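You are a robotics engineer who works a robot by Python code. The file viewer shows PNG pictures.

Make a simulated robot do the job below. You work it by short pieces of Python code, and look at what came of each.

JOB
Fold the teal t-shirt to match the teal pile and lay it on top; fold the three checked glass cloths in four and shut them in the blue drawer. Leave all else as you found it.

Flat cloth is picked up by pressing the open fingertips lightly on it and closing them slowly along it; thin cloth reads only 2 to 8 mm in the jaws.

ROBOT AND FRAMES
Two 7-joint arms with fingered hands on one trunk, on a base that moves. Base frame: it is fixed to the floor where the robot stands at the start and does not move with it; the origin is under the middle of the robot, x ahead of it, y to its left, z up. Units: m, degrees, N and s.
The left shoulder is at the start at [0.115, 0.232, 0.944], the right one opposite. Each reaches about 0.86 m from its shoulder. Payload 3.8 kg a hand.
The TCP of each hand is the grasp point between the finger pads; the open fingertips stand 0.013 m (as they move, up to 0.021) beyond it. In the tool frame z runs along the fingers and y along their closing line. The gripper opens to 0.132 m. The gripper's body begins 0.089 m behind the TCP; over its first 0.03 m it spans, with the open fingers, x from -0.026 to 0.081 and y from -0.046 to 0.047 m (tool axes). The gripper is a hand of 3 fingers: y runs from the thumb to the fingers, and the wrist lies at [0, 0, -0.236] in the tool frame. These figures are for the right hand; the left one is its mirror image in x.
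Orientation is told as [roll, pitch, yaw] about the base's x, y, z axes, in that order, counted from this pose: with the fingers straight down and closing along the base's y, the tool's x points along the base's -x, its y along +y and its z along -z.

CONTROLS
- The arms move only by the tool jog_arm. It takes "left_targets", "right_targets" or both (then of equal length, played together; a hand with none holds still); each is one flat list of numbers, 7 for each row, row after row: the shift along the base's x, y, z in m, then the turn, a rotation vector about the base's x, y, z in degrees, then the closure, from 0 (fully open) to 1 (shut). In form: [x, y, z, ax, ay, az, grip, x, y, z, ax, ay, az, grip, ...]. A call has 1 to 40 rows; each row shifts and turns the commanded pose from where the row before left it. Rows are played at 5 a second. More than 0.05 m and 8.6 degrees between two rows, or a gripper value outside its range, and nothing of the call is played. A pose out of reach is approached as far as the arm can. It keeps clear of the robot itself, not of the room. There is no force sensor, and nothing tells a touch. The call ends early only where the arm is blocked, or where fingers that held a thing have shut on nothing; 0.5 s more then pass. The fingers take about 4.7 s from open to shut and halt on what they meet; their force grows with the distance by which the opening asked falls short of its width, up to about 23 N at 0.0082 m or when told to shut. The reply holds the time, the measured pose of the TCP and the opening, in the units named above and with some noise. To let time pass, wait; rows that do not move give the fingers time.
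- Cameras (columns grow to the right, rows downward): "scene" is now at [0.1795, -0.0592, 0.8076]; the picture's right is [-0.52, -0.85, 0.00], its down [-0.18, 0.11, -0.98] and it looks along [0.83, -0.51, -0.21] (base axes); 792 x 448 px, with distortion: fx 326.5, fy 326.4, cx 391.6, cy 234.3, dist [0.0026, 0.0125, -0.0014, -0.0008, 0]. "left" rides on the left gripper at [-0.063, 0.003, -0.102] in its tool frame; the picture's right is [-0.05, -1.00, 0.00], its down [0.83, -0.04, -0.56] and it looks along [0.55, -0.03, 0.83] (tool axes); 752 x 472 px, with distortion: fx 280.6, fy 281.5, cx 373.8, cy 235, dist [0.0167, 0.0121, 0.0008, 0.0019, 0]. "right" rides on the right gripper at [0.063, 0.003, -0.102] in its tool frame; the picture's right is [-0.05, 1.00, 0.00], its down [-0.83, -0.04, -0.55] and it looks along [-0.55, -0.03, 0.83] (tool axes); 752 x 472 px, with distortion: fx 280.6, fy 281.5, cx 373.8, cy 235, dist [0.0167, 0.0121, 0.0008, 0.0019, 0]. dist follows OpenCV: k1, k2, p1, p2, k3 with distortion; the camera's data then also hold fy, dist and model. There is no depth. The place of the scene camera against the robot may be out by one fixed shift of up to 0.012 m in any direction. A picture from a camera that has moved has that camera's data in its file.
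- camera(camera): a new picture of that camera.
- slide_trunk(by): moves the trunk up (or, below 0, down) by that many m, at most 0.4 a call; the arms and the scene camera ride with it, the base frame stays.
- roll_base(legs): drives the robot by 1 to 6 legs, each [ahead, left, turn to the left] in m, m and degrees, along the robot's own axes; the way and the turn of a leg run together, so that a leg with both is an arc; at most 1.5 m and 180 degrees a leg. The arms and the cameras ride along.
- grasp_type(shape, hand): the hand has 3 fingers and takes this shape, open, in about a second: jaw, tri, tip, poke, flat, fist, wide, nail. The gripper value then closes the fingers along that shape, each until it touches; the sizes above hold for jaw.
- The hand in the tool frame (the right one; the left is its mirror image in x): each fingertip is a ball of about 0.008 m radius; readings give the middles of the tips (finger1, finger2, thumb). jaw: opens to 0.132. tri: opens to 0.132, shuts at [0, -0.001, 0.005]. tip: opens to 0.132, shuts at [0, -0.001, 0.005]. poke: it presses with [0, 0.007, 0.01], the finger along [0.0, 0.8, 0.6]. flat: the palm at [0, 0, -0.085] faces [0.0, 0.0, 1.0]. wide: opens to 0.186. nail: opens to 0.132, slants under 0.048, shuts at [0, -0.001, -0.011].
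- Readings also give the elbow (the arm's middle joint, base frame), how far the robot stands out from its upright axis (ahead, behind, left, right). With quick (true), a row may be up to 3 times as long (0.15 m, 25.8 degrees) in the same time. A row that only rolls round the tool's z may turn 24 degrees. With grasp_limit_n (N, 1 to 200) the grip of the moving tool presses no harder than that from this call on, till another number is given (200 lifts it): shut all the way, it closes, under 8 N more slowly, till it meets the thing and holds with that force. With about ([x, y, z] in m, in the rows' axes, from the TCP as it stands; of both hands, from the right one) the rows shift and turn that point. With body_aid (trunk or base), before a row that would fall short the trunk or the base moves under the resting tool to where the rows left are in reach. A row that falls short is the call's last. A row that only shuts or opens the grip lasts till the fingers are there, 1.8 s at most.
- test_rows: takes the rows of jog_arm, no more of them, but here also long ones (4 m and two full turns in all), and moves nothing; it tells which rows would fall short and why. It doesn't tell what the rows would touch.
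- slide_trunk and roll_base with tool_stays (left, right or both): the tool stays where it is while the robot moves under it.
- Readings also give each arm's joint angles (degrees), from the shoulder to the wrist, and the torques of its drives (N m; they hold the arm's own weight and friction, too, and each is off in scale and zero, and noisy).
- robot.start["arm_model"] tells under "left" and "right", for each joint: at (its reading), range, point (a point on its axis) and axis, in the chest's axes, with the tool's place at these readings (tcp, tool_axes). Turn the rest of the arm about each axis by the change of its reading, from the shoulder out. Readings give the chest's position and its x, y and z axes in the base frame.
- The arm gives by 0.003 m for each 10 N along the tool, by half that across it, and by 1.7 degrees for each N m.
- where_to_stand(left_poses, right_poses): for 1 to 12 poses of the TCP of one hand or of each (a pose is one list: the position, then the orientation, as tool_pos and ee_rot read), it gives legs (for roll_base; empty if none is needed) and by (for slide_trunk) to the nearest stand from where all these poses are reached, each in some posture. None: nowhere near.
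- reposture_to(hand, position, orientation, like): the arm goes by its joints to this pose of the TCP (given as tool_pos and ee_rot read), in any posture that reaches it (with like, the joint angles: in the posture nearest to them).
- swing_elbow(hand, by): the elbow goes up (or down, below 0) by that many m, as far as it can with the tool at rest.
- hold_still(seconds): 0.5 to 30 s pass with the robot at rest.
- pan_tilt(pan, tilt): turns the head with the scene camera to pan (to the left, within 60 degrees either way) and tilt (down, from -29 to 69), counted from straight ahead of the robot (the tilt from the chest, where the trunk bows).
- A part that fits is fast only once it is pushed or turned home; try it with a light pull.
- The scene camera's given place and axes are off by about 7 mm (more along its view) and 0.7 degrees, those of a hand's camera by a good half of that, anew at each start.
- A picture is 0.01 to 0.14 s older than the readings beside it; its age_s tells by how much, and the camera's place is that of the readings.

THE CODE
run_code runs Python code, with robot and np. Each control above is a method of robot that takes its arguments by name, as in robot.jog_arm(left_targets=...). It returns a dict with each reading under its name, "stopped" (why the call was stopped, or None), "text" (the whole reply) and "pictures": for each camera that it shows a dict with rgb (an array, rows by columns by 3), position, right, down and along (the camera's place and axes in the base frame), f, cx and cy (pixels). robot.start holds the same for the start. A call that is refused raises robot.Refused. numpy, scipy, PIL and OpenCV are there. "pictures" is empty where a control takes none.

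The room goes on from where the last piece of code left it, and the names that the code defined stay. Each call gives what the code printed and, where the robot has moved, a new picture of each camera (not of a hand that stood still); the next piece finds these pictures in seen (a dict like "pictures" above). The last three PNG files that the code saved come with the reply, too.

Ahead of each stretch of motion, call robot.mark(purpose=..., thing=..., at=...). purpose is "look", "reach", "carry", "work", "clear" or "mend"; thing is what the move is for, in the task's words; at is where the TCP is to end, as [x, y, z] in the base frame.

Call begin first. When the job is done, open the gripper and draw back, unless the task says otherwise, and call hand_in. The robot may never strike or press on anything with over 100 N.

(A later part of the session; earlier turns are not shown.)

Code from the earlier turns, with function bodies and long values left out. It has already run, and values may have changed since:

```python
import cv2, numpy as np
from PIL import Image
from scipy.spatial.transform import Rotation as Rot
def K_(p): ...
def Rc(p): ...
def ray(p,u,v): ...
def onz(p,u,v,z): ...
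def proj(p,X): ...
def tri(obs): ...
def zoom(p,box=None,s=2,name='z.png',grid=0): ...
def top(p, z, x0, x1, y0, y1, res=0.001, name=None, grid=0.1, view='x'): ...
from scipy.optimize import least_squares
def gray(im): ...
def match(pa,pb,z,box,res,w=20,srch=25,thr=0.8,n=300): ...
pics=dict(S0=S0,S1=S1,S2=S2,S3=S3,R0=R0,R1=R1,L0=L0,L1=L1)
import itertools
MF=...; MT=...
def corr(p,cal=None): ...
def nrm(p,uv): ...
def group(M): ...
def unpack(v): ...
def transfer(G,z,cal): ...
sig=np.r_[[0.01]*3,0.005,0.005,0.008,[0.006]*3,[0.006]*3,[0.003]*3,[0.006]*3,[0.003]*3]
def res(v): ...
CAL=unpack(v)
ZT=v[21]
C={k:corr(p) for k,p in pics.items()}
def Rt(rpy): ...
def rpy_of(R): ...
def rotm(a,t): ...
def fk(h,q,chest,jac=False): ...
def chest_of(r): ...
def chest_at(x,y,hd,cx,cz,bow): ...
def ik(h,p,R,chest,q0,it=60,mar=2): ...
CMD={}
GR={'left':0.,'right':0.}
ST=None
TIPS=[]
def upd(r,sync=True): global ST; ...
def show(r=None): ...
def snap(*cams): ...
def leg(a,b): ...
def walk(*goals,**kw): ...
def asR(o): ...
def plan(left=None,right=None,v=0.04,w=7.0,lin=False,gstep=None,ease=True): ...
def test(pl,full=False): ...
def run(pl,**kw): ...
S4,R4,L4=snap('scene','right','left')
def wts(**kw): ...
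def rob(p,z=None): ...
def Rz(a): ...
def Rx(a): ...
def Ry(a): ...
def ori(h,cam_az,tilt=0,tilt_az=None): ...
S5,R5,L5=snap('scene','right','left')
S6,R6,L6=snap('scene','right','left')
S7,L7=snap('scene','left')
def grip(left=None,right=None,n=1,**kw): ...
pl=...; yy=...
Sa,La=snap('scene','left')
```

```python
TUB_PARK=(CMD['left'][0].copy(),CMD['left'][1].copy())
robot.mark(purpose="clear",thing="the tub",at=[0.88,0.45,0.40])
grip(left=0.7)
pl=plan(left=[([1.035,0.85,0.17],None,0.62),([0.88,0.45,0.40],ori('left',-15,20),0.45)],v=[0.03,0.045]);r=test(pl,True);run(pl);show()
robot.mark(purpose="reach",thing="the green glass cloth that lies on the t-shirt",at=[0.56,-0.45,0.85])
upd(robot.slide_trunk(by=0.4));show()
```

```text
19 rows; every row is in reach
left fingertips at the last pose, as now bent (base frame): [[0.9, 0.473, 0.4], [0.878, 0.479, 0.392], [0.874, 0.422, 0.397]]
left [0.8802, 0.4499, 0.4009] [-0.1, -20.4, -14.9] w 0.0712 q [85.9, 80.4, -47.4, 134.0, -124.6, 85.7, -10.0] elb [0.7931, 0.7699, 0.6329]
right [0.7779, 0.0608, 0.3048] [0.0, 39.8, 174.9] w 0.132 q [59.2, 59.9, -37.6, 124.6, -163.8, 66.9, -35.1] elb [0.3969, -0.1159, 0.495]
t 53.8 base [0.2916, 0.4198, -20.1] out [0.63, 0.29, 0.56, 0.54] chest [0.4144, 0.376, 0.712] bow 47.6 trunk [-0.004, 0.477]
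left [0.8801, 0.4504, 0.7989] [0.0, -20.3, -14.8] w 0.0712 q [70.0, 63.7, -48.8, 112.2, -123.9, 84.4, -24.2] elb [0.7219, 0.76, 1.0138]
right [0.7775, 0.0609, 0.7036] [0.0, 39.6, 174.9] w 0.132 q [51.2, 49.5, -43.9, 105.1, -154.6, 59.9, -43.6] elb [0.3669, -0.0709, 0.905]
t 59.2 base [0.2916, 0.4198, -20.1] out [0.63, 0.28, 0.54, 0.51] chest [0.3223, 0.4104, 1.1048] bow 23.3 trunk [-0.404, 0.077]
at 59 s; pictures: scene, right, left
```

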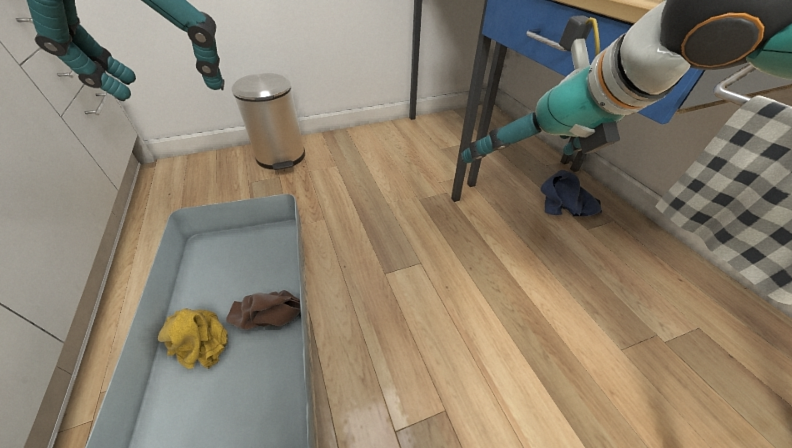

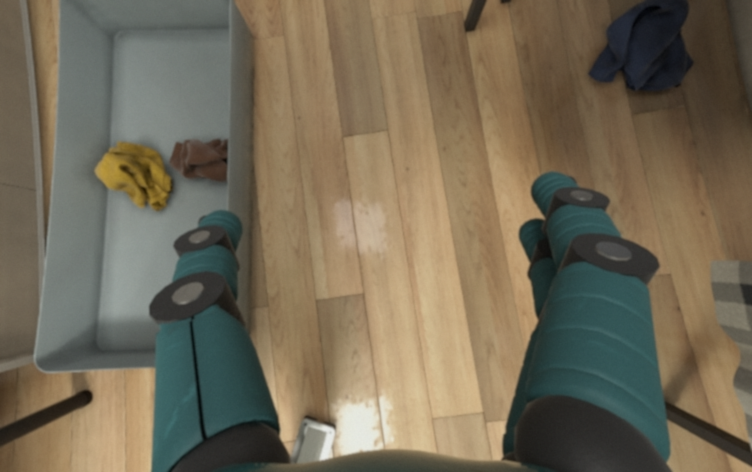

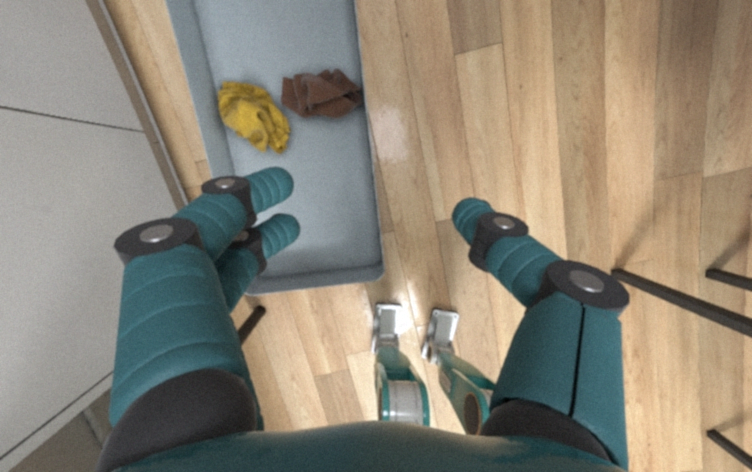

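```python
Sa,Ra,La=snap('scene','right','left');print(Sa['position'],ST['head pan, tilt'])
def P6(h,p,az,t,taz=None): return [float(x) for x in np.r_[p,rpy_of(ori(h,az,t,taz))]]
for name,kw in dict(
  sleeve0=dict(right_poses=[P6('right',[0.6,-0.95,0.81],-90,0)]),
  sleeve20=dict(right_poses=[P6('right',[0.6,-0.95,0.81],-90,20)]),
  sleeve40=dict(right_poses=[P6('right',[0.6,-0.95,0.81],-90,40)]),
  farside=dict(right_poses=[P6('right',[0.56,-0.93,0.81],-90,30)],left_poses=[P6('left',[1.08,-0.8,0.81],-90,30)]),
  nearside=dict(right_poses=[P6('right',[0.47,-0.33,0.81],-90,0)],left_poses=[P6('left',[1.0,-0.35,0.81],-90,0)]),
  pile=dict(right_poses=[P6('right',[1.2,-0.62,0.85],-90,10)],left_poses=[P6('left',[1.42,-0.62,0.85],-90,10)]),
  red=dict(left_poses=[P6('left',[1.35,-0.85,0.83],-90,10)]),
  wall=dict(left_poses=[P6('left',[1.0,-1.0,0.83],-90,0)],right_poses=[P6('right',[0.6,-1.0,0.83],-90,0)]),
  w9=dict(left_poses=[P6('left',[1.1,-0.9,0.83],-90,0)],right_poses=[P6('right',[0.7,-0.9,0.83],-90,0)]),
  w8=dict(left_poses=[P6('left',[1.1,-0.8,0.83],-90,0)],right_poses=[P6('right',[0.7,-0.8,0.83],-90,0)]),
  w7=dict(left_poses=[P6('left',[1.1,-0.7,0.83],-90,0)],right_poses=[P6('right',[0.7,-0.7,0.83],-90,0)])).items():
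    print(name,wts(**kw))
# own body, from the left hand's earlier pictures
zoom(C['L1'],(240,130,500,440),4,'a.png',20);zoom(L5,(240,130,500,440),4,'b.png',20)
```

```text
[0.4736 0.3512 0.9238] [0.0, 44.9]
sleeve0 None
sleeve20 (array([  0.752,  -0.068, -20.1  ]), 0.0)
sleeve40 (array([  0.752,  -0.068, -20.1  ]), 0.0)
farside (array([  0.937,  -0.216, -80.1  ]), 0.0)
nearside (array([  0.752,  -0.068, -20.1  ]), 0.0)
pile (array([  1.104,  -0.197, -50.1  ]), 0.0)
red (array([   0.937,   -0.216, -110.1  ]), 0.0)
wall None
w9 None
w8 (array([  0.937,  -0.216, -80.1  ]), 0.0)
w7 (array([  0.867,  -0.19 , -80.1  ]), 0.0)
at 59 s; pictures: scene, a.png, b.png
```

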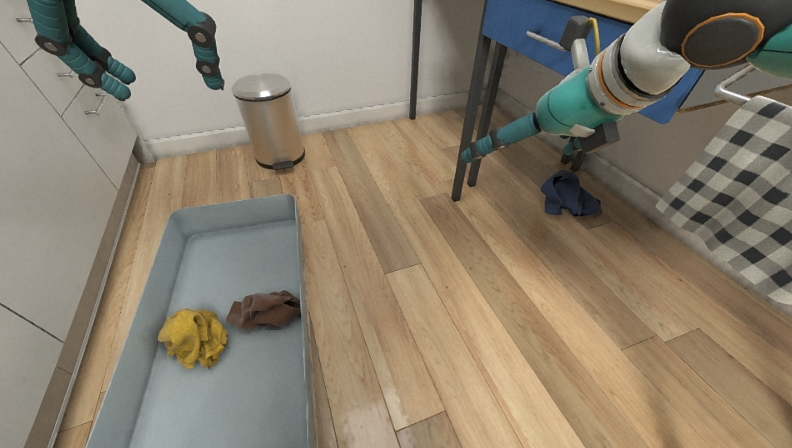

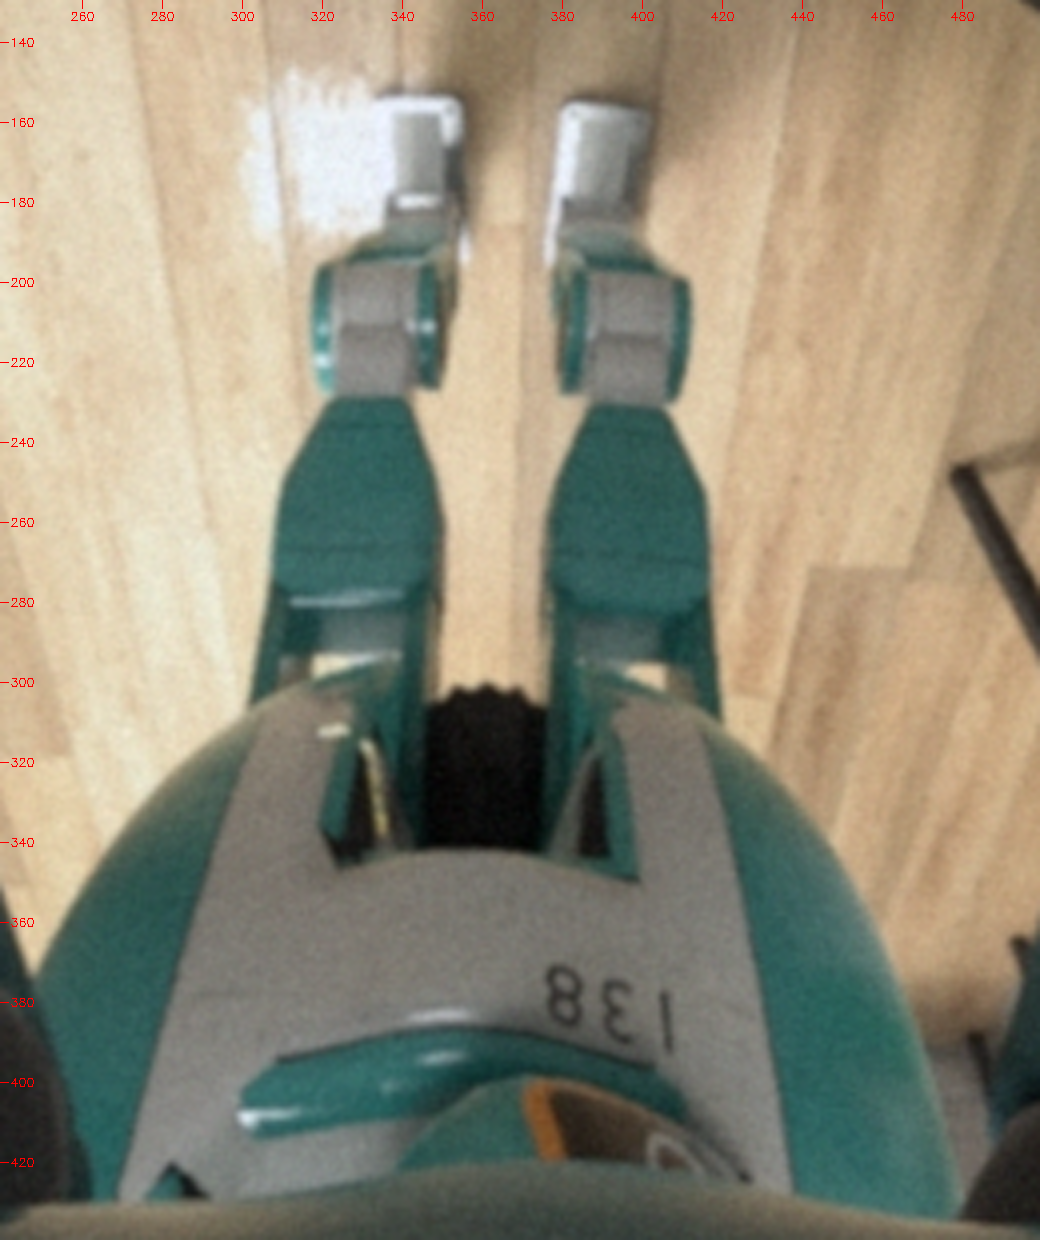

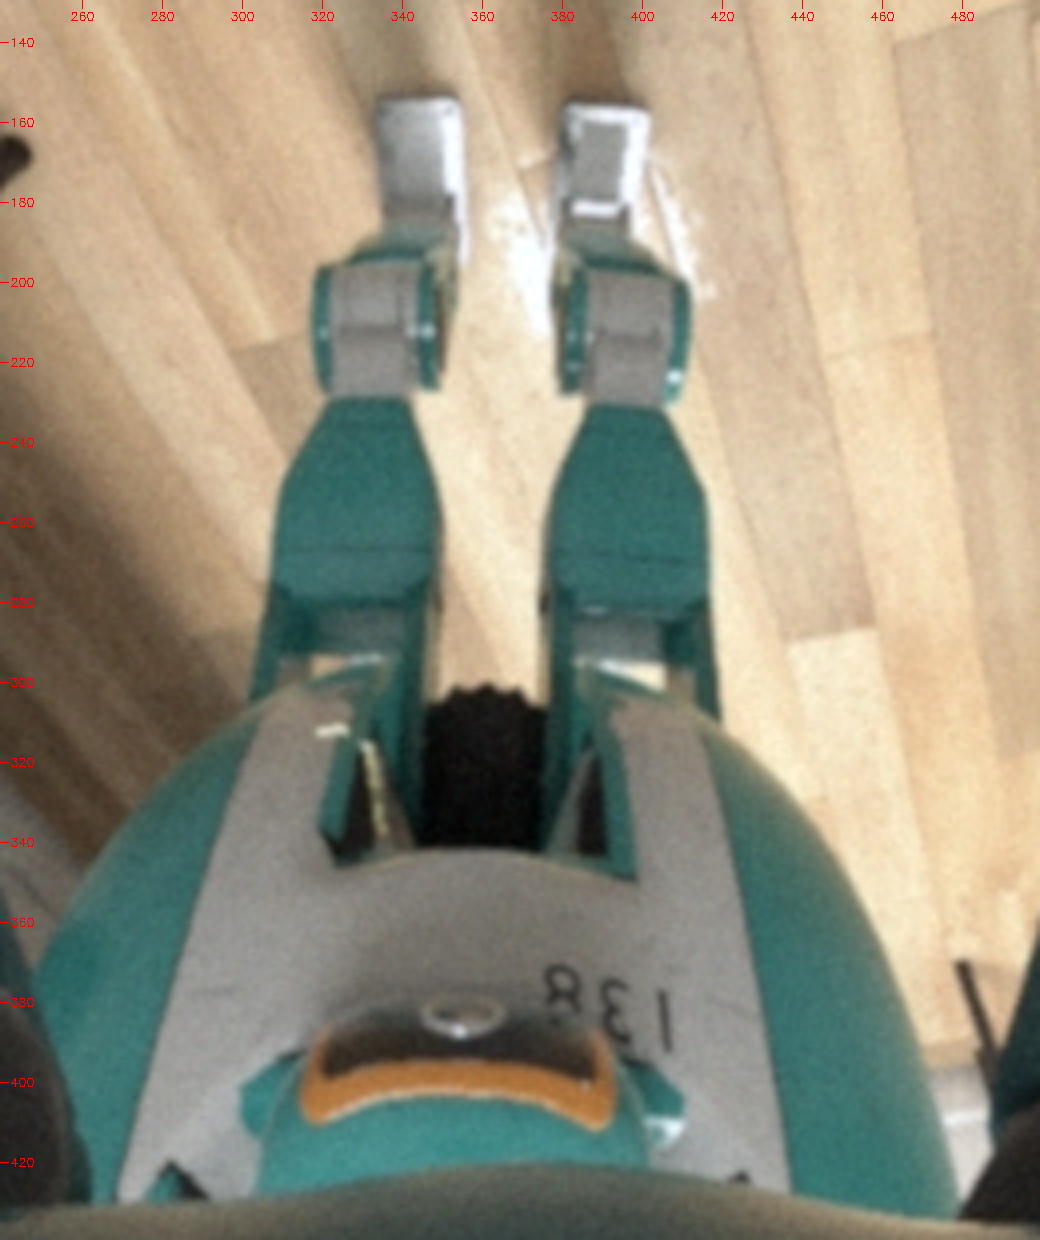

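```python
upd(robot.slide_trunk(by=0.075))
hd=ST['robot x, y, heading'][2]
pl=plan(left=[(rob([0.44,0.10,1.08]),ori('left',hd,30),0.45)],right=[(rob([0.46,-0.24,1.10]),ori('right',hd,30),0.55)]);r=test(pl,True);run(pl);show()
r=walk((0.325,0.10,-20),(0.80,-0.02,-90));show()
upd(robot.pan_tilt(pan=0,tilt=40))
S8,R8,L8=snap('scene','right','left')
```

```text
10 rows; every row is in reach
left fingertips at the last pose, as now bent (base frame): [[0.766, 0.399, 1.086], [0.747, 0.406, 1.074], [0.726, 0.319, 1.081]]
right fingertips at the last pose, as now bent (base frame): [[0.628, -0.039, 1.106], [0.608, -0.032, 1.094], [0.669, 0.105, 1.101]]
left [0.7393, 0.3625, 1.0837] [-0.1, -29.9, -20.0] w 0.0712 q [91.5, 53.4, -56.9, 125.2, -107.2, 99.8, -2.1] elb [0.7169, 0.683, 1.232]
right [0.6412, 0.0359, 1.1039] [0.0, 30.4, 160.0] w 0.0537 q [69.7, 70.9, -32.0, 125.3, -105.3, 99.4, -26.9] elb [0.3341, -0.119, 1.191]
t 63.3 base [0.2916, 0.4198, -20.1] out [0.49, 0.28, 0.46, 0.56] chest [0.2774, 0.4267, 1.1818] bow 7.6 trunk [-0.479, 0.002]
left [0.8949, -0.457, 1.0845] [-0.1, -30.1, -90.2] w 0.0712 q [91.5, 53.3, -56.9, 125.3, -107.3, 99.9, -2.1] elb [1.19, -0.3278, 1.2321]
right [0.5547, -0.4757, 1.1045] [-0.1, 30.5, 89.9] w 0.0594 q [69.6, 70.9, -31.9, 125.4, -105.3, 99.4, -27.0] elb [0.3059, -0.2389, 1.1921]
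t 69.7 base [0.799, -0.0186, -90.3] out [0.49, 0.28, 0.46, 0.56] chest [0.7991, -0.0006, 1.1822] bow 7.6 trunk [-0.479, 0.002]
at 71 s; pictures: scene, right, left
```

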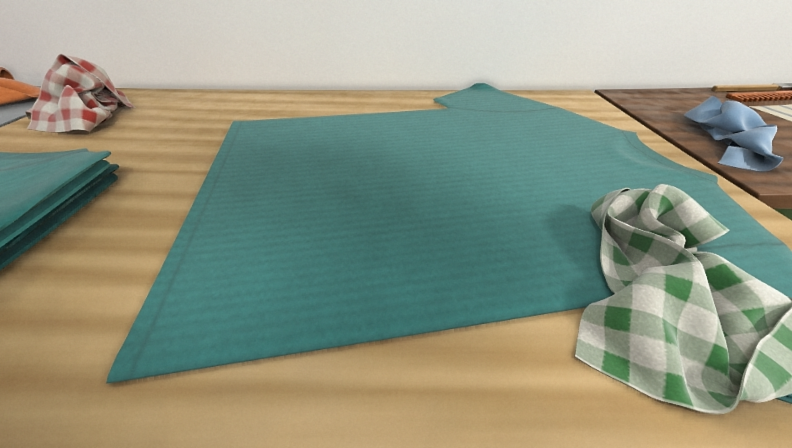

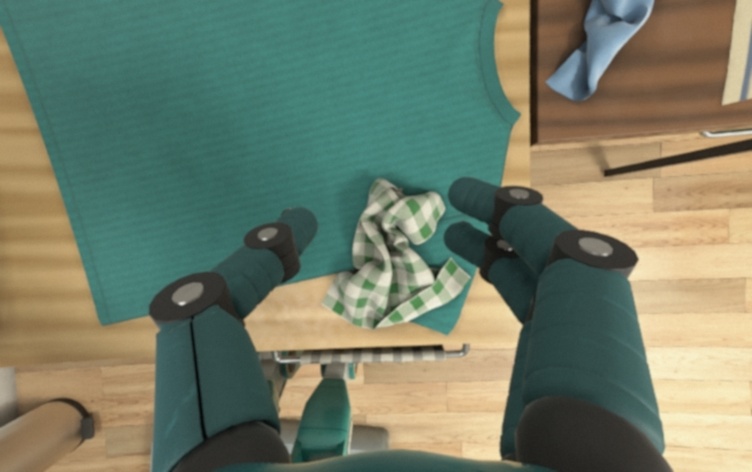

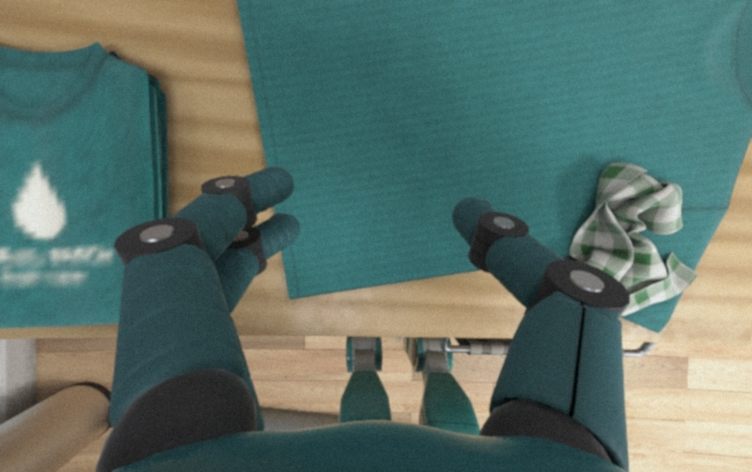

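```python
robot.mark(purpose="look",thing="the teal pile",at=[0.895,-0.457,1.085])
upd(robot.pan_tilt(pan=45,tilt=28))
S9=snap('scene')
zoom(S9,(150,90,560,380),4,'a.png',20)
a=top(S8,0.797,0.3,1.5,-1.05,-0.2,0.0015,view='y');b=top(S9,0.797,0.3,1.5,-1.05,-0.2,0.0015,view='y');c=top(R8,0.797,0.3,1.5,-1.05,-0.2,0.0015,view='y');d=top(L8,0.797,0.3,1.5,-1.05,-0.2,0.0015,view='y')
Image.fromarray(np.vstack([np.hstack([a,b]),np.hstack([c,d])])).save('b.png')
```

```text
at 72 s; pictures: scene, a.png, b.png
```

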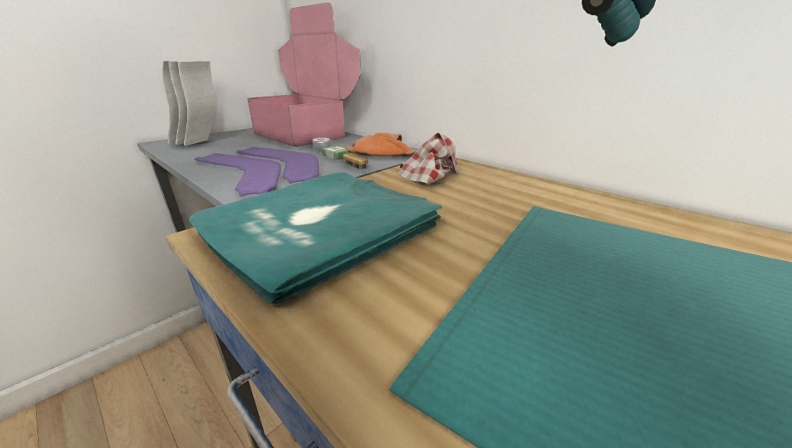

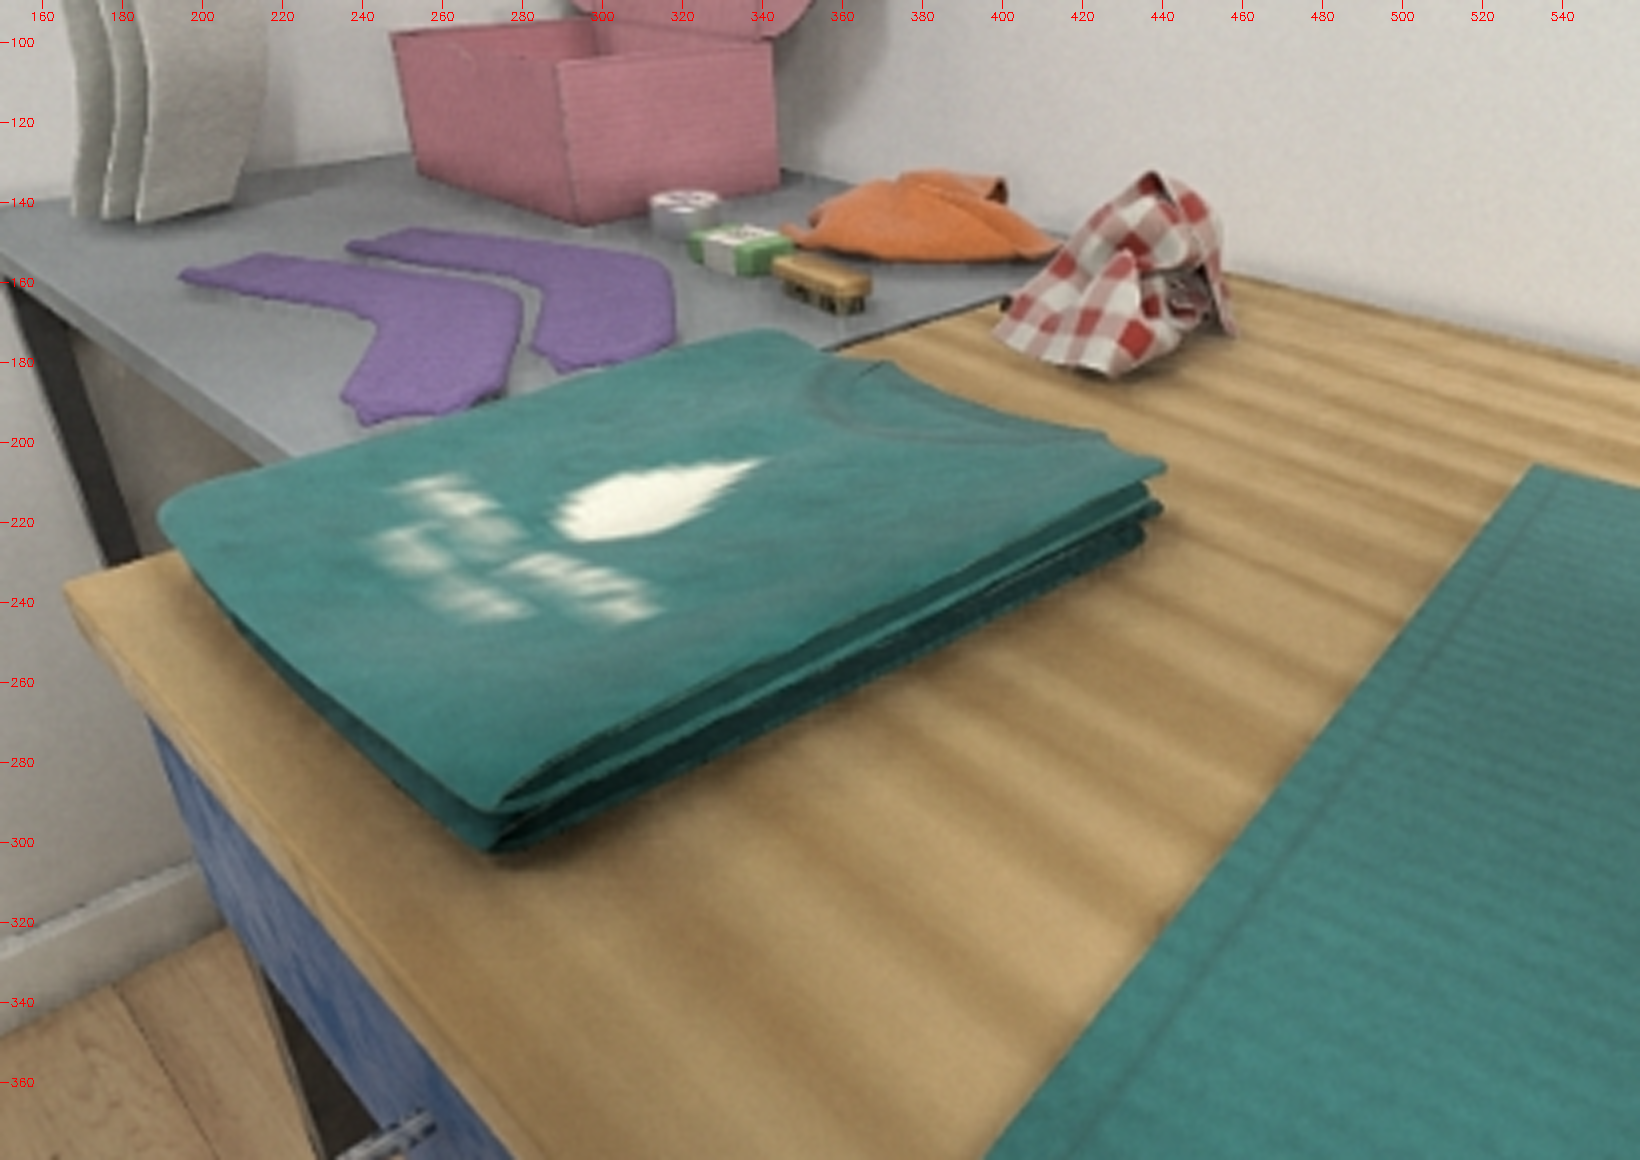

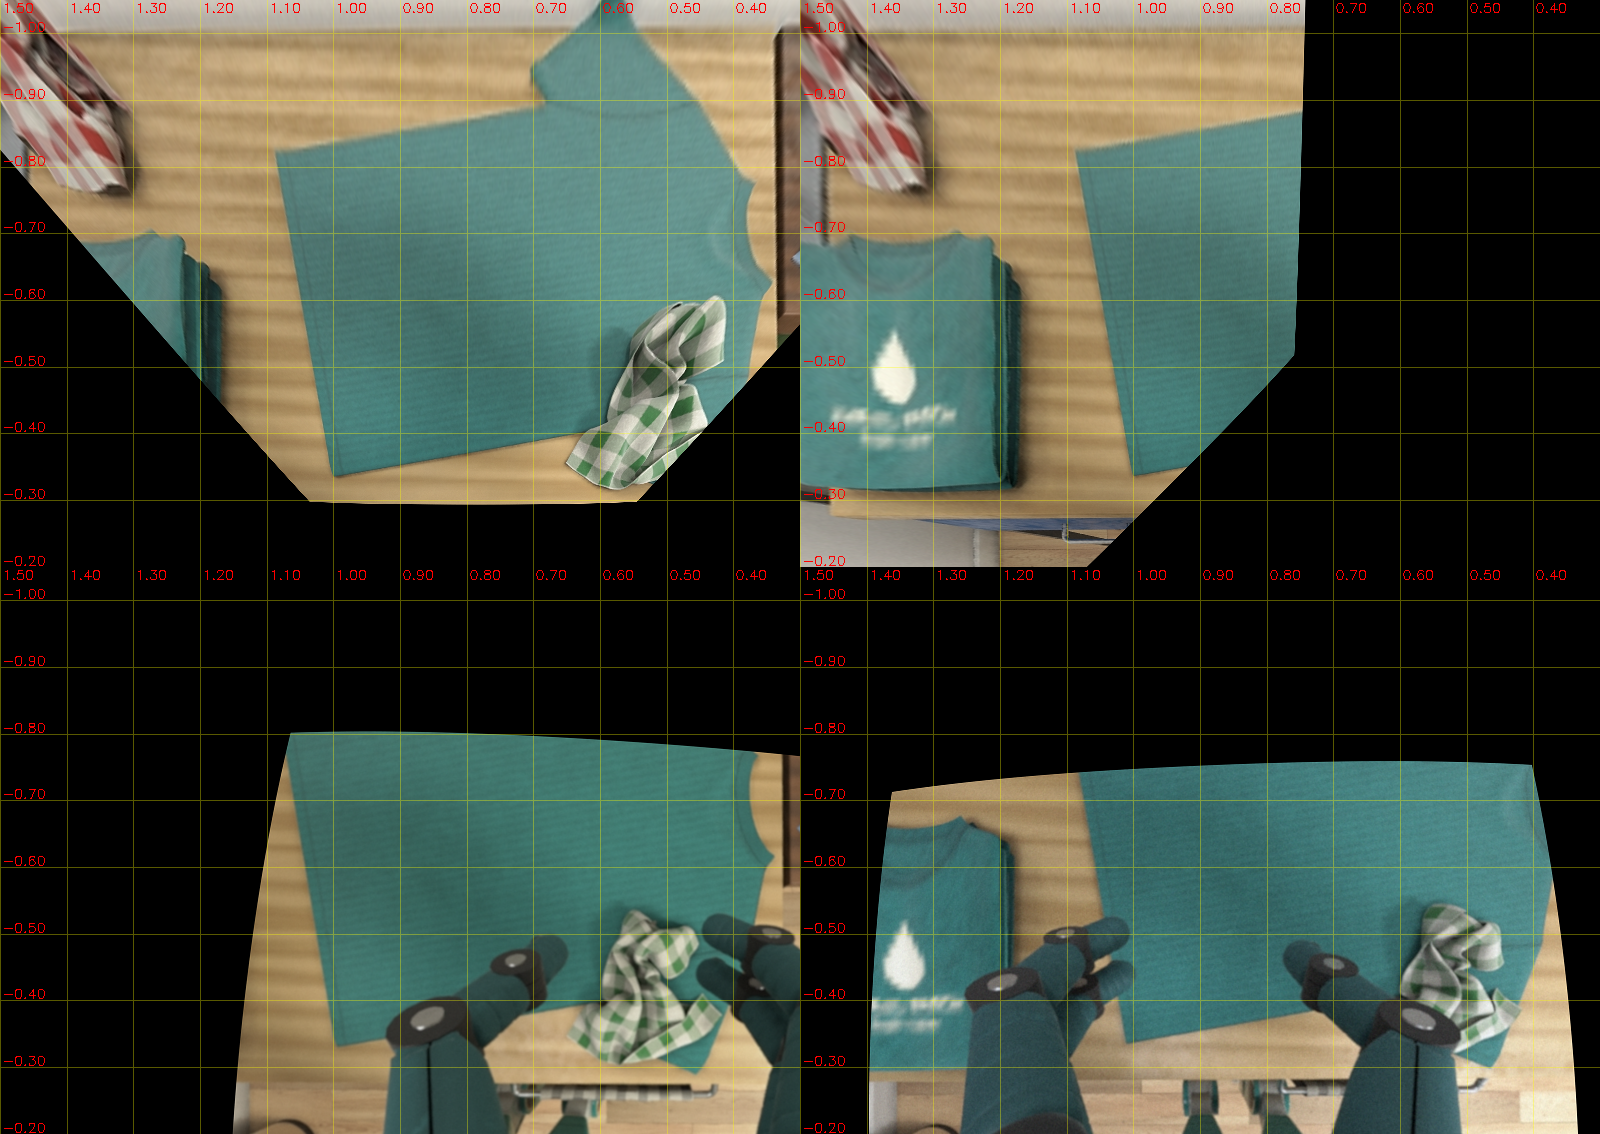

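```python
new=dict(S8=S8,S9=S9,R8=R8,L8=L8)
MT2=[];MF2=[]
for a,b in itertools.combinations(new,2):
    m=match(new[a],new[b],0.796,(0.3,1.5,-1.05,-0.2),0.0015,w=20,srch=14,thr=0.7,n=500);print(a,b,len(m));MT2+=m
for a in new:
    for b in ('S1','R1'):
        m=match(new[a],C[b],0.796,(0.3,1.5,-1.05,-0.2),0.002,w=18,srch=12,thr=0.75);print(a,b,len(m));MT2+=m
fl=dict(S4=S4,R4=R4,L4=L4,S5=S5,R5=R5,L5=L5,S6=S6,R6=R6,L6=L6,S7=S7,L7=L7)
for a,b in itertools.combinations(fl,2):
    if a[0]==b[0] and a[0]!='L': continue
    m=match(fl[a],fl[b],0,(-0.2,2.0,-0.8,1.1),0.003,w=18,srch=12,thr=0.8,n=200);MF2+=m
print(len(MF2))
def rawm(M): return [(m[0].get('raw',m[0]),m[1],m[2].get('raw',m[2]),m[3]) for m in M]
GF=group(rawm(MF+MF2));GT=group(rawm(MT+MT2))
v=np.r_[CAL['scene'],CAL['right'],CAL['left'],ZT]
for sc in (2,1,0.7):
    o=least_squares(res,v,x_scale=np.r_[sig,0.01]);v=o.x
CAL=unpack(v);ZT=v[21]
for k,c in CAL.items(): print(k,np.degrees(c[:3]),c[3:])
print(ZT,np.median(np.abs(transfer(GF,0,CAL))),np.median(np.abs(transfer(GT,ZT,CAL))))
S8,S9,R8,L8=[corr(p['raw']) for p in (S8,S9,R8,L8)];C={k:corr(p) for k,p in pics.items()}
def tips(h,st=None):
    st=st or ST;return np.array(st[h+'_tool_pos'])+np.array(st[h+'_fingertips'])@Rt(st[h+'_ee_rot']).T
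def mark_pts(p,X,box=None,s=2,name='z.png',rad=0.008):
    im=p['rgb'];box=box or (0,0,im.shape[1],im.shape[0]);x0,y0,x1,y1=box
    c=cv2.resize(np.ascontiguousarray(im[y0:y1,x0:x1]),None,fx=s,fy=s,interpolation=cv2.INTER_CUBIC)
    for x,(u,v_) in zip(np.atleast_2d(X),proj(p,X)):
        d=(x-p['position'])@p['along'];cv2.circle(c,(int((u-x0+.5)*s),int((v_-y0+.5)*s)),max(2,int(rad/d*p['f']*s)),(255,0,0),1)
    if name: Image.fromarray(c).save(name)
    return c
Image.fromarray(np.vstack([mark_pts(R8,tips('right'),(200,140,620,300),3,None),mark_pts(L8,tips('left'),(200,140,620,300),3,None)])).save('a.png')
print('hem near',tri([(S8,107,382),(S9,389,389),(R8,101,325),(L8,289,298)]))
print('hem far',tri([(S8,232,121.5),(S9,533,205.5),(C['S1'],390,178.5)]))
print('collar',tri([(S8,718,177),(R8,520,114)]))
print('sleeve',tri([(R8,448,334),(L8,660,332)]))
zoom(L8,(0,20,300,350),4,'b.png',20)
```

```text
S8 S9 279
S8 R8 138
S8 L8 100
S9 R8 92
S9 L8 63
R8 L8 26
S8 S1 100
S8 R1 41
S9 S1 68
S9 R1 27
R8 S1 22
R8 R1 27
L8 S1 18
L8 R1 11
1644
scene [0.5132 0.0097 0.311 ] [ 0.0018 -0.002  -0.0109  0.0015  0.0002 -0.005 ]
right [ 0.6156 -0.3639 -0.323 ] [-0.0047 -0.0024 -0.0109]
left [ 0.2158  0.4443 -0.5684] [ 0.0092  0.0076 -0.0113]
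0.8047636365711571 0.34463654237176555 0.6061770914363309
hem near (array([ 1.0029, -0.3324,  0.8023]), [array([-2.3,  0.5]), array([-0.8, -0.6]), array([0.1, 0.8]), array([ 1.2, -1.5])])
hem far (array([ 1.0849, -0.8095,  0.8073]), [array([ 0.2, -0.7]), array([-0.3,  0.1]), array([-0.1,  0.2])])
collar (array([ 0.342 , -0.6191,  0.8034]), [array([-0.3, -0.1]), array([0.2, 0.1])])
sleeve (array([ 0.4602, -0.2971,  0.8115]), [array([-0.1, -1. ]), array([0.5, 1. ])])
at 72 s; pictures: a.png, b.png
```

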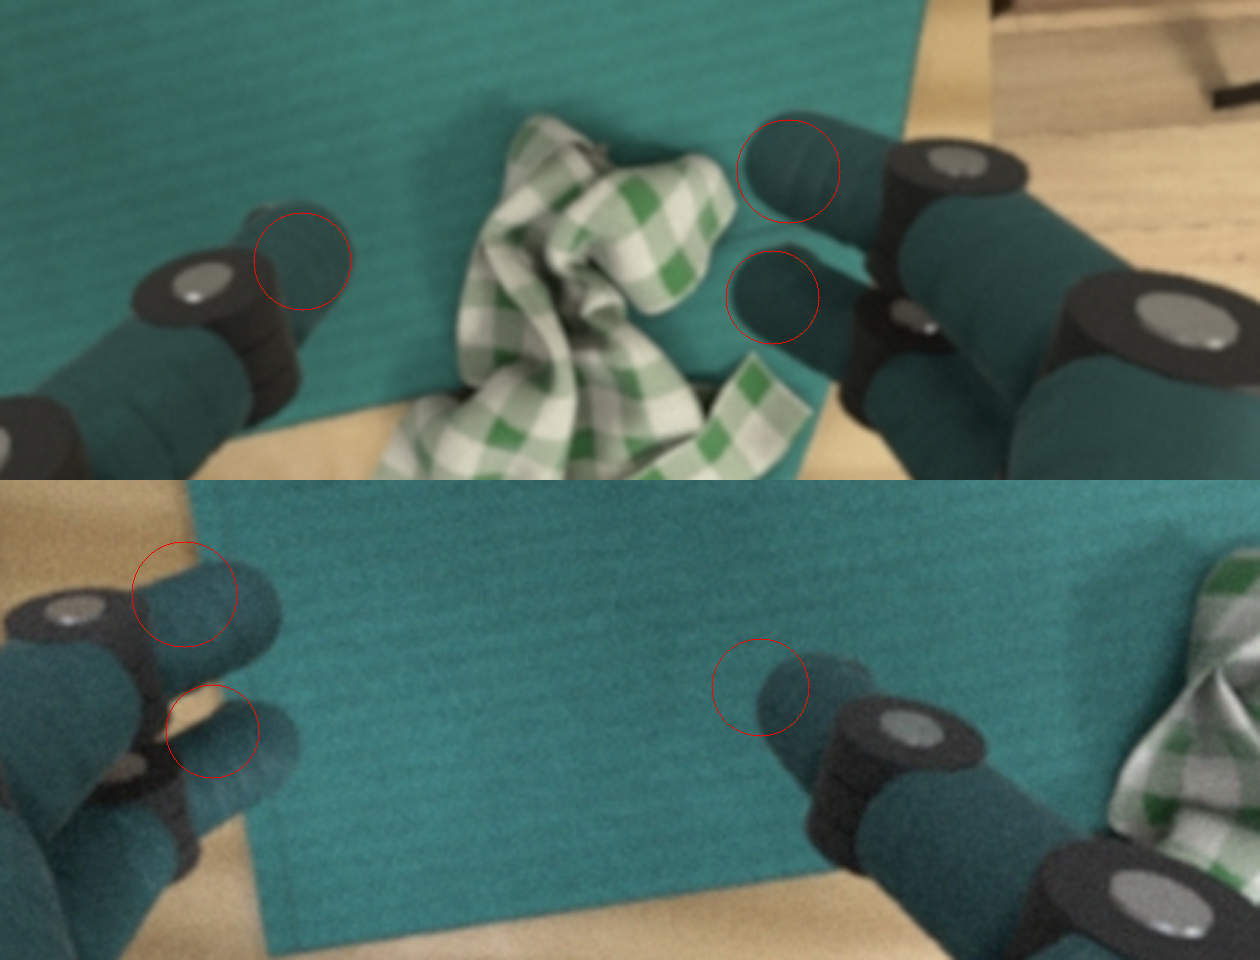

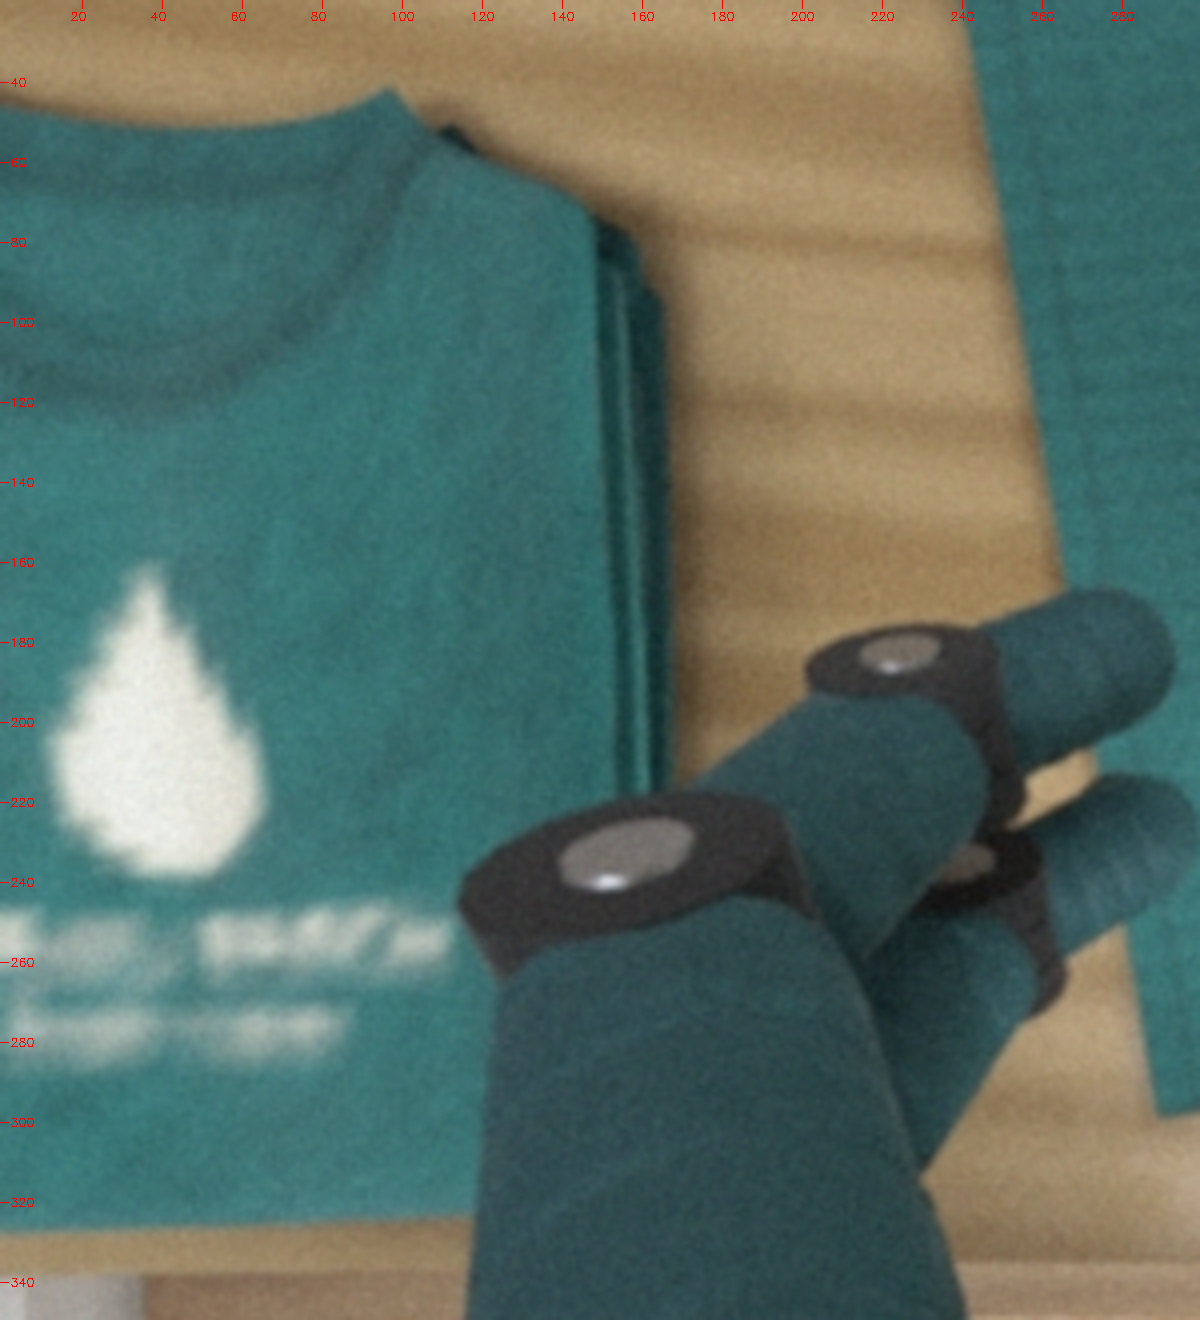

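```python
FT=[(R8['raw'],tips('right',R8['st']),np.array([[465.2,194.8],[459.5,236.8],[300.2,223.5]])),(L8['raw'],tips('left',L8['st']),np.array([[275.8,183.8],[284.2,228.8],[468.2,214.2]]))]
allp={}
for G in (GF,GT):
    for pa,pb,*_ in G: allp[id(pa)]=pa;allp[id(pb)]=pb
ids=list(allp);print(len(ids))
def sub(G,n=40):
    rng=np.random.default_rng(0);o=[]
    for pa,pb,na,nb in G:
        i=rng.permutation(len(na))[:n];o.append((pa,pb,na[i],nb[i]))
    return o
GFs,GTs=sub(GF),sub(GT,60)
psig=np.concatenate([np.r_[[0.001]*3,[0.001]*3] if allp[i]['cam']=='scene' else np.r_[[0.004]*3,[0.0025]*3] for i in ids])
def poses(v):
    cal=unpack(v);Q={}
    for k,i in enumerate(ids):
        q=corr(allp[i],cal);d=v[22+6*k:28+6*k];Q[i]=(q['position']+d[3:],Rc(q)@Rot.from_rotvec(d[:3]).as_matrix().T,q['f'])
    return Q
def tr2(G,z,Q):
    out=[]
    for pa,pb,na,nb in G:
        (oa,Ra_,fa),(ob,Rb_,fb)=Q[id(pa)],Q[id(pb)];r=[]
        for o1,R1_,n1,o2,R2_,n2,f in((oa,Ra_,na,ob,Rb_,nb,fb),(ob,Rb_,nb,oa,Ra_,na,fa)):
            d=n1@R1_;X=o1+d*((z-o1[2])/d[:,2])[:,None];Cc=(X-o2)@R2_.T;r.append((Cc[:,:2]/Cc[:,2:]-n2[:,:2])*f)
        out.append(np.hstack(r)*0.7)
    return np.vstack(out)
def res2(v):
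    Q=poses(v);e=np.r_[tr2(GFs,0,Q).ravel(),tr2(GTs,v[21],Q).ravel()]
    e=np.sign(e)*np.sqrt(np.log1p((e/sc)**2))*sc
    cal=unpack(v);ft=np.concatenate([(proj(corr(p,cal),X)-uv).ravel()/1.2 for p,X,uv in FT])
    return np.r_[e*0.6,ft,v[:21]/sig,v[22:]/psig]
v=np.r_[np.zeros(21),0.797,np.zeros(6*len(ids))]
for sc in (3,1,0.6):
    o=least_squares(res2,v,x_scale=np.r_[sig,0.01,psig],max_nfev=12);v=o.x
CAL=unpack(v);ZT=v[21];Q=poses(v)
for k,c in CAL.items(): print(k,np.degrees(c[:3]),c[3:])
print(ZT,np.sqrt(np.linalg.inv(o.jac.T@o.jac)[21,21]),np.median(np.abs(tr2(GFs,0,Q))),np.median(np.abs(tr2(GTs,ZT,Q))))
for p,X,uv in FT: print(proj(corr(p),X)-uv)
for k,i in enumerate(ids): print(allp[i]['cam'],np.round(allp[i]['position'],2),np.round(np.degrees(v[22+6*k:25+6*k]),2),v[25+6*k:28+6*k])
S8,S9,R8,L8=[corr(p['raw']) for p in (S8,S9,R8,L8)];C={k:corr(p) for k,p in pics.items()}
print('hem near',tri([(S8,107,382),(S9,389,389),(R8,101,325),(L8,289,298)]))
print('hem far',tri([(S8,232,121.5),(S9,533,205.5),(C['S1'],390,178.5)]))
print('collar',tri([(S8,718,177),(R8,520,114)]))
print('sleeve',tri([(R8,448,334),(L8,660,332)]))
```

```text
23
scene [ 0.6985 -0.015   0.3449] [ 0.0002  0.0004 -0.0049 -0.0007 -0.0012  0.0009]
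right [ 0.3859 -0.169  -0.2097] [-0.0044 -0.0008 -0.0078]
left [ 0.2973  0.0802 -0.6759] [ 0.001   0.0045 -0.0089]
0.8030780156016338 0.0011843448021327582 0.20009228550312083 0.37641519622699293
[[-0.4647 -1.1545]
 [-0.2489  0.1888]
 [-1.2922  0.6596]]
[[-0.5183 -0.7087]
 [-0.812   0.3073]
 [ 1.6825 -0.3188]]
scene [ 0.18 -0.06  0.81] [-0.02  0.06  0.01] [-0.0003 -0.     -0.0005]
scene [ 0.19 -0.07  1.07] [-0.02  0.04  0.05] [ 0.0004 -0.0011 -0.0003]
scene [0.21 0.01 1.05] [-0.01  0.03 -0.04] [-0.0008 -0.0007  0.0002]
scene [0.18 0.08 1.05] [-0.03  0.03 -0.02] [ 0.0001 -0.0003 -0.0006]
right [ 0.28 -0.27  1.  ] [0.17 0.01 0.01] [0.0023 0.0024 0.0005]
right [ 0.28 -0.27  1.24] [ 0.08 -0.02 -0.  ] [0.0001 0.0035 0.0015]
left [ 0.5  -0.01  0.95] [ 0.03  0.09 -0.15] [-0.0012  0.0009 -0.0006]
left [ 0.5  -0.01  1.2 ] [-0.01 -0.04 -0.19] [-0.0031  0.0009 -0.0002]
scene [0.52 0.3  1.03] [ 0.   -0.02 -0.  ] [ 0.0006 -0.     -0.0001]
right [0.59 0.03 1.25] [ 0.23 -0.04 -0.01] [-0.      0.0011  0.0004]
left [0.82 0.3  1.2 ] [ 0.07  0.02 -0.21] [-0.0005  0.0005 -0.0003]
right [0.46 0.07 1.25] [ 0.15 -0.11  0.  ] [-0.0002  0.0012  0.0011]
left [0.76 0.24 1.21] [ 0.05  0.02 -0.15] [-0.0006 -0.0003 -0.0002]
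right [0.76 0.06 0.6 ] [-0.18  0.13  0.02] [-0.0013 -0.0026 -0.0034]
left [0.92 0.38 0.62] [-0.21 -0.07  0.04] [-0.0043  0.0019  0.    ]
left [0.92 0.38 0.44] [-0.    0.17  0.15] [-0.0024  0.0004 -0.0009]
scene [0.48 0.35 1.03] [-0.01 -0.02  0.02] [ 0.0005 -0.0001  0.0001]
scene [0.46 0.36 0.7 ] [ 0.   -0.01 -0.  ] [ 0.0002 -0.0001  0.0005]
scene [0.48 0.35 0.52] [ 0.01 -0.02 -0.  ] [ 0.0002 -0.0001  0.0007]
scene [ 0.8  -0.23  1.04] [-0.04 -0.01  0.  ] [0.0015 0.0014 0.0005]
scene [ 0.88 -0.2   1.06] [ 0.03 -0.05 -0.03] [ 0.0006 -0.0004 -0.0005]
right [ 0.55 -0.48  1.23] [ 0.03 -0.3   0.12] [-0.0048 -0.0014  0.0037]
left [ 0.9  -0.46  1.2 ] [0.04 0.2  0.02] [-0.0031  0.0007  0.0003]
hem near (array([ 1.0071, -0.3335,  0.7982]), [array([-4.4,  1.6]), array([-1.2, -0.2]), array([-0.7, -0.7]), array([ 2.4, -0.8])])
hem far (array([ 1.0878, -0.8137,  0.8041]), [array([-0.3, -1. ]), array([0. , 0.4]), array([-0.1,  0.3])])
collar (array([ 0.3446, -0.618 ,  0.8035]), [array([-1. , -0.2]), array([0.6, 0.5])])
sleeve (array([ 0.461 , -0.2969,  0.807 ]), [array([-0.1, -0.8]), array([0.4, 0.9])])
at 72 s; pictures: none, as the robot has not moved
```

```python
print('drop tip',tri([(S9,341,204),(L8,37,160),(C['S1'],282,172.5)]))
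print('collar tip',tri([(S9,425.5,197.5),(L8,97,42)]))
a=top(S9,0.828,1.1,1.55,-0.75,-0.25,0.0006,view='y',grid=0.05);b=top(L8,0.828,1.1,1.55,-0.75,-0.25,0.0006,view='y',grid=0.05)
Image.fromarray(np.hstack([a,b])).save('a.png')
top(S8,0.803,0.3,1.15,-1.05,-0.25,0.0007,'b.png',view='y',grid=0.05)
zoom(R8,(300,160,500,350),6,'c.png',20)
for t in TIPS[::1]:
    pass
d={(h,round(w,3)):f for h,s_,g,w,f in TIPS}
for k in sorted(d): print(k,d[k].tolist())
```

```text
drop tip (array([ 1.3112, -0.5127,  0.8301]), [array([-1.9,  0.3]), array([0.9, 1.5]), array([ 1.4, -0.3])])
collar tip (array([ 1.2399, -0.6639,  0.8216]), [array([-0.7, -0.5]), array([ 1.9, -0. ])])
('left', 0.002) [[-0.0125, 0.0072, 0.0041], [0.0117, 0.0061, 0.0044], [0.0005, -0.0081, 0.0033]]
('left', 0.003) [[-0.0115, 0.0064, 0.0041], [0.0117, 0.0061, 0.0044], [0.0005, -0.0081, 0.0033]]
('left', 0.039) [[-0.0123, 0.027, 0.0043], [0.012, 0.0272, 0.0043], [0.0002, -0.0287, 0.0042]]
('left', 0.053) [[-0.012, 0.0353, 0.0049], [0.0123, 0.0346, 0.0056], [-0.0001, -0.035, 0.004]]
('left', 0.071) [[-0.0123, 0.044, 0.0048], [0.0121, 0.0439, 0.0051], [-0.0004, -0.0456, 0.0041]]
('left', 0.072) [[-0.012, 0.0436, 0.0044], [0.0123, 0.043, 0.0048], [-0.0001, -0.045, 0.0041]]
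('left', 0.076) [[-0.0118, 0.0451, 0.0045], [0.0125, 0.0444, 0.0047], [-0.0005, -0.0468, 0.0044]]
('left', 0.132) [[-0.0122, 0.0743, 0.0058], [0.0123, 0.0738, 0.0054], [0.0005, -0.0749, 0.0037]]
('right', 0.054) [[0.0125, 0.0349, 0.0057], [-0.0121, 0.0352, 0.005], [-0.0001, -0.0335, 0.0032]]
('right', 0.059) [[0.0112, 0.0377, 0.0049], [-0.012, 0.0379, 0.0046], [0.0002, -0.0389, 0.0041]]
('right', 0.132) [[0.012, 0.0738, 0.0047], [-0.0117, 0.0737, 0.0041], [0.0004, -0.075, 0.0035]]
at 72 s; pictures: a.png, b.png, c.png
```

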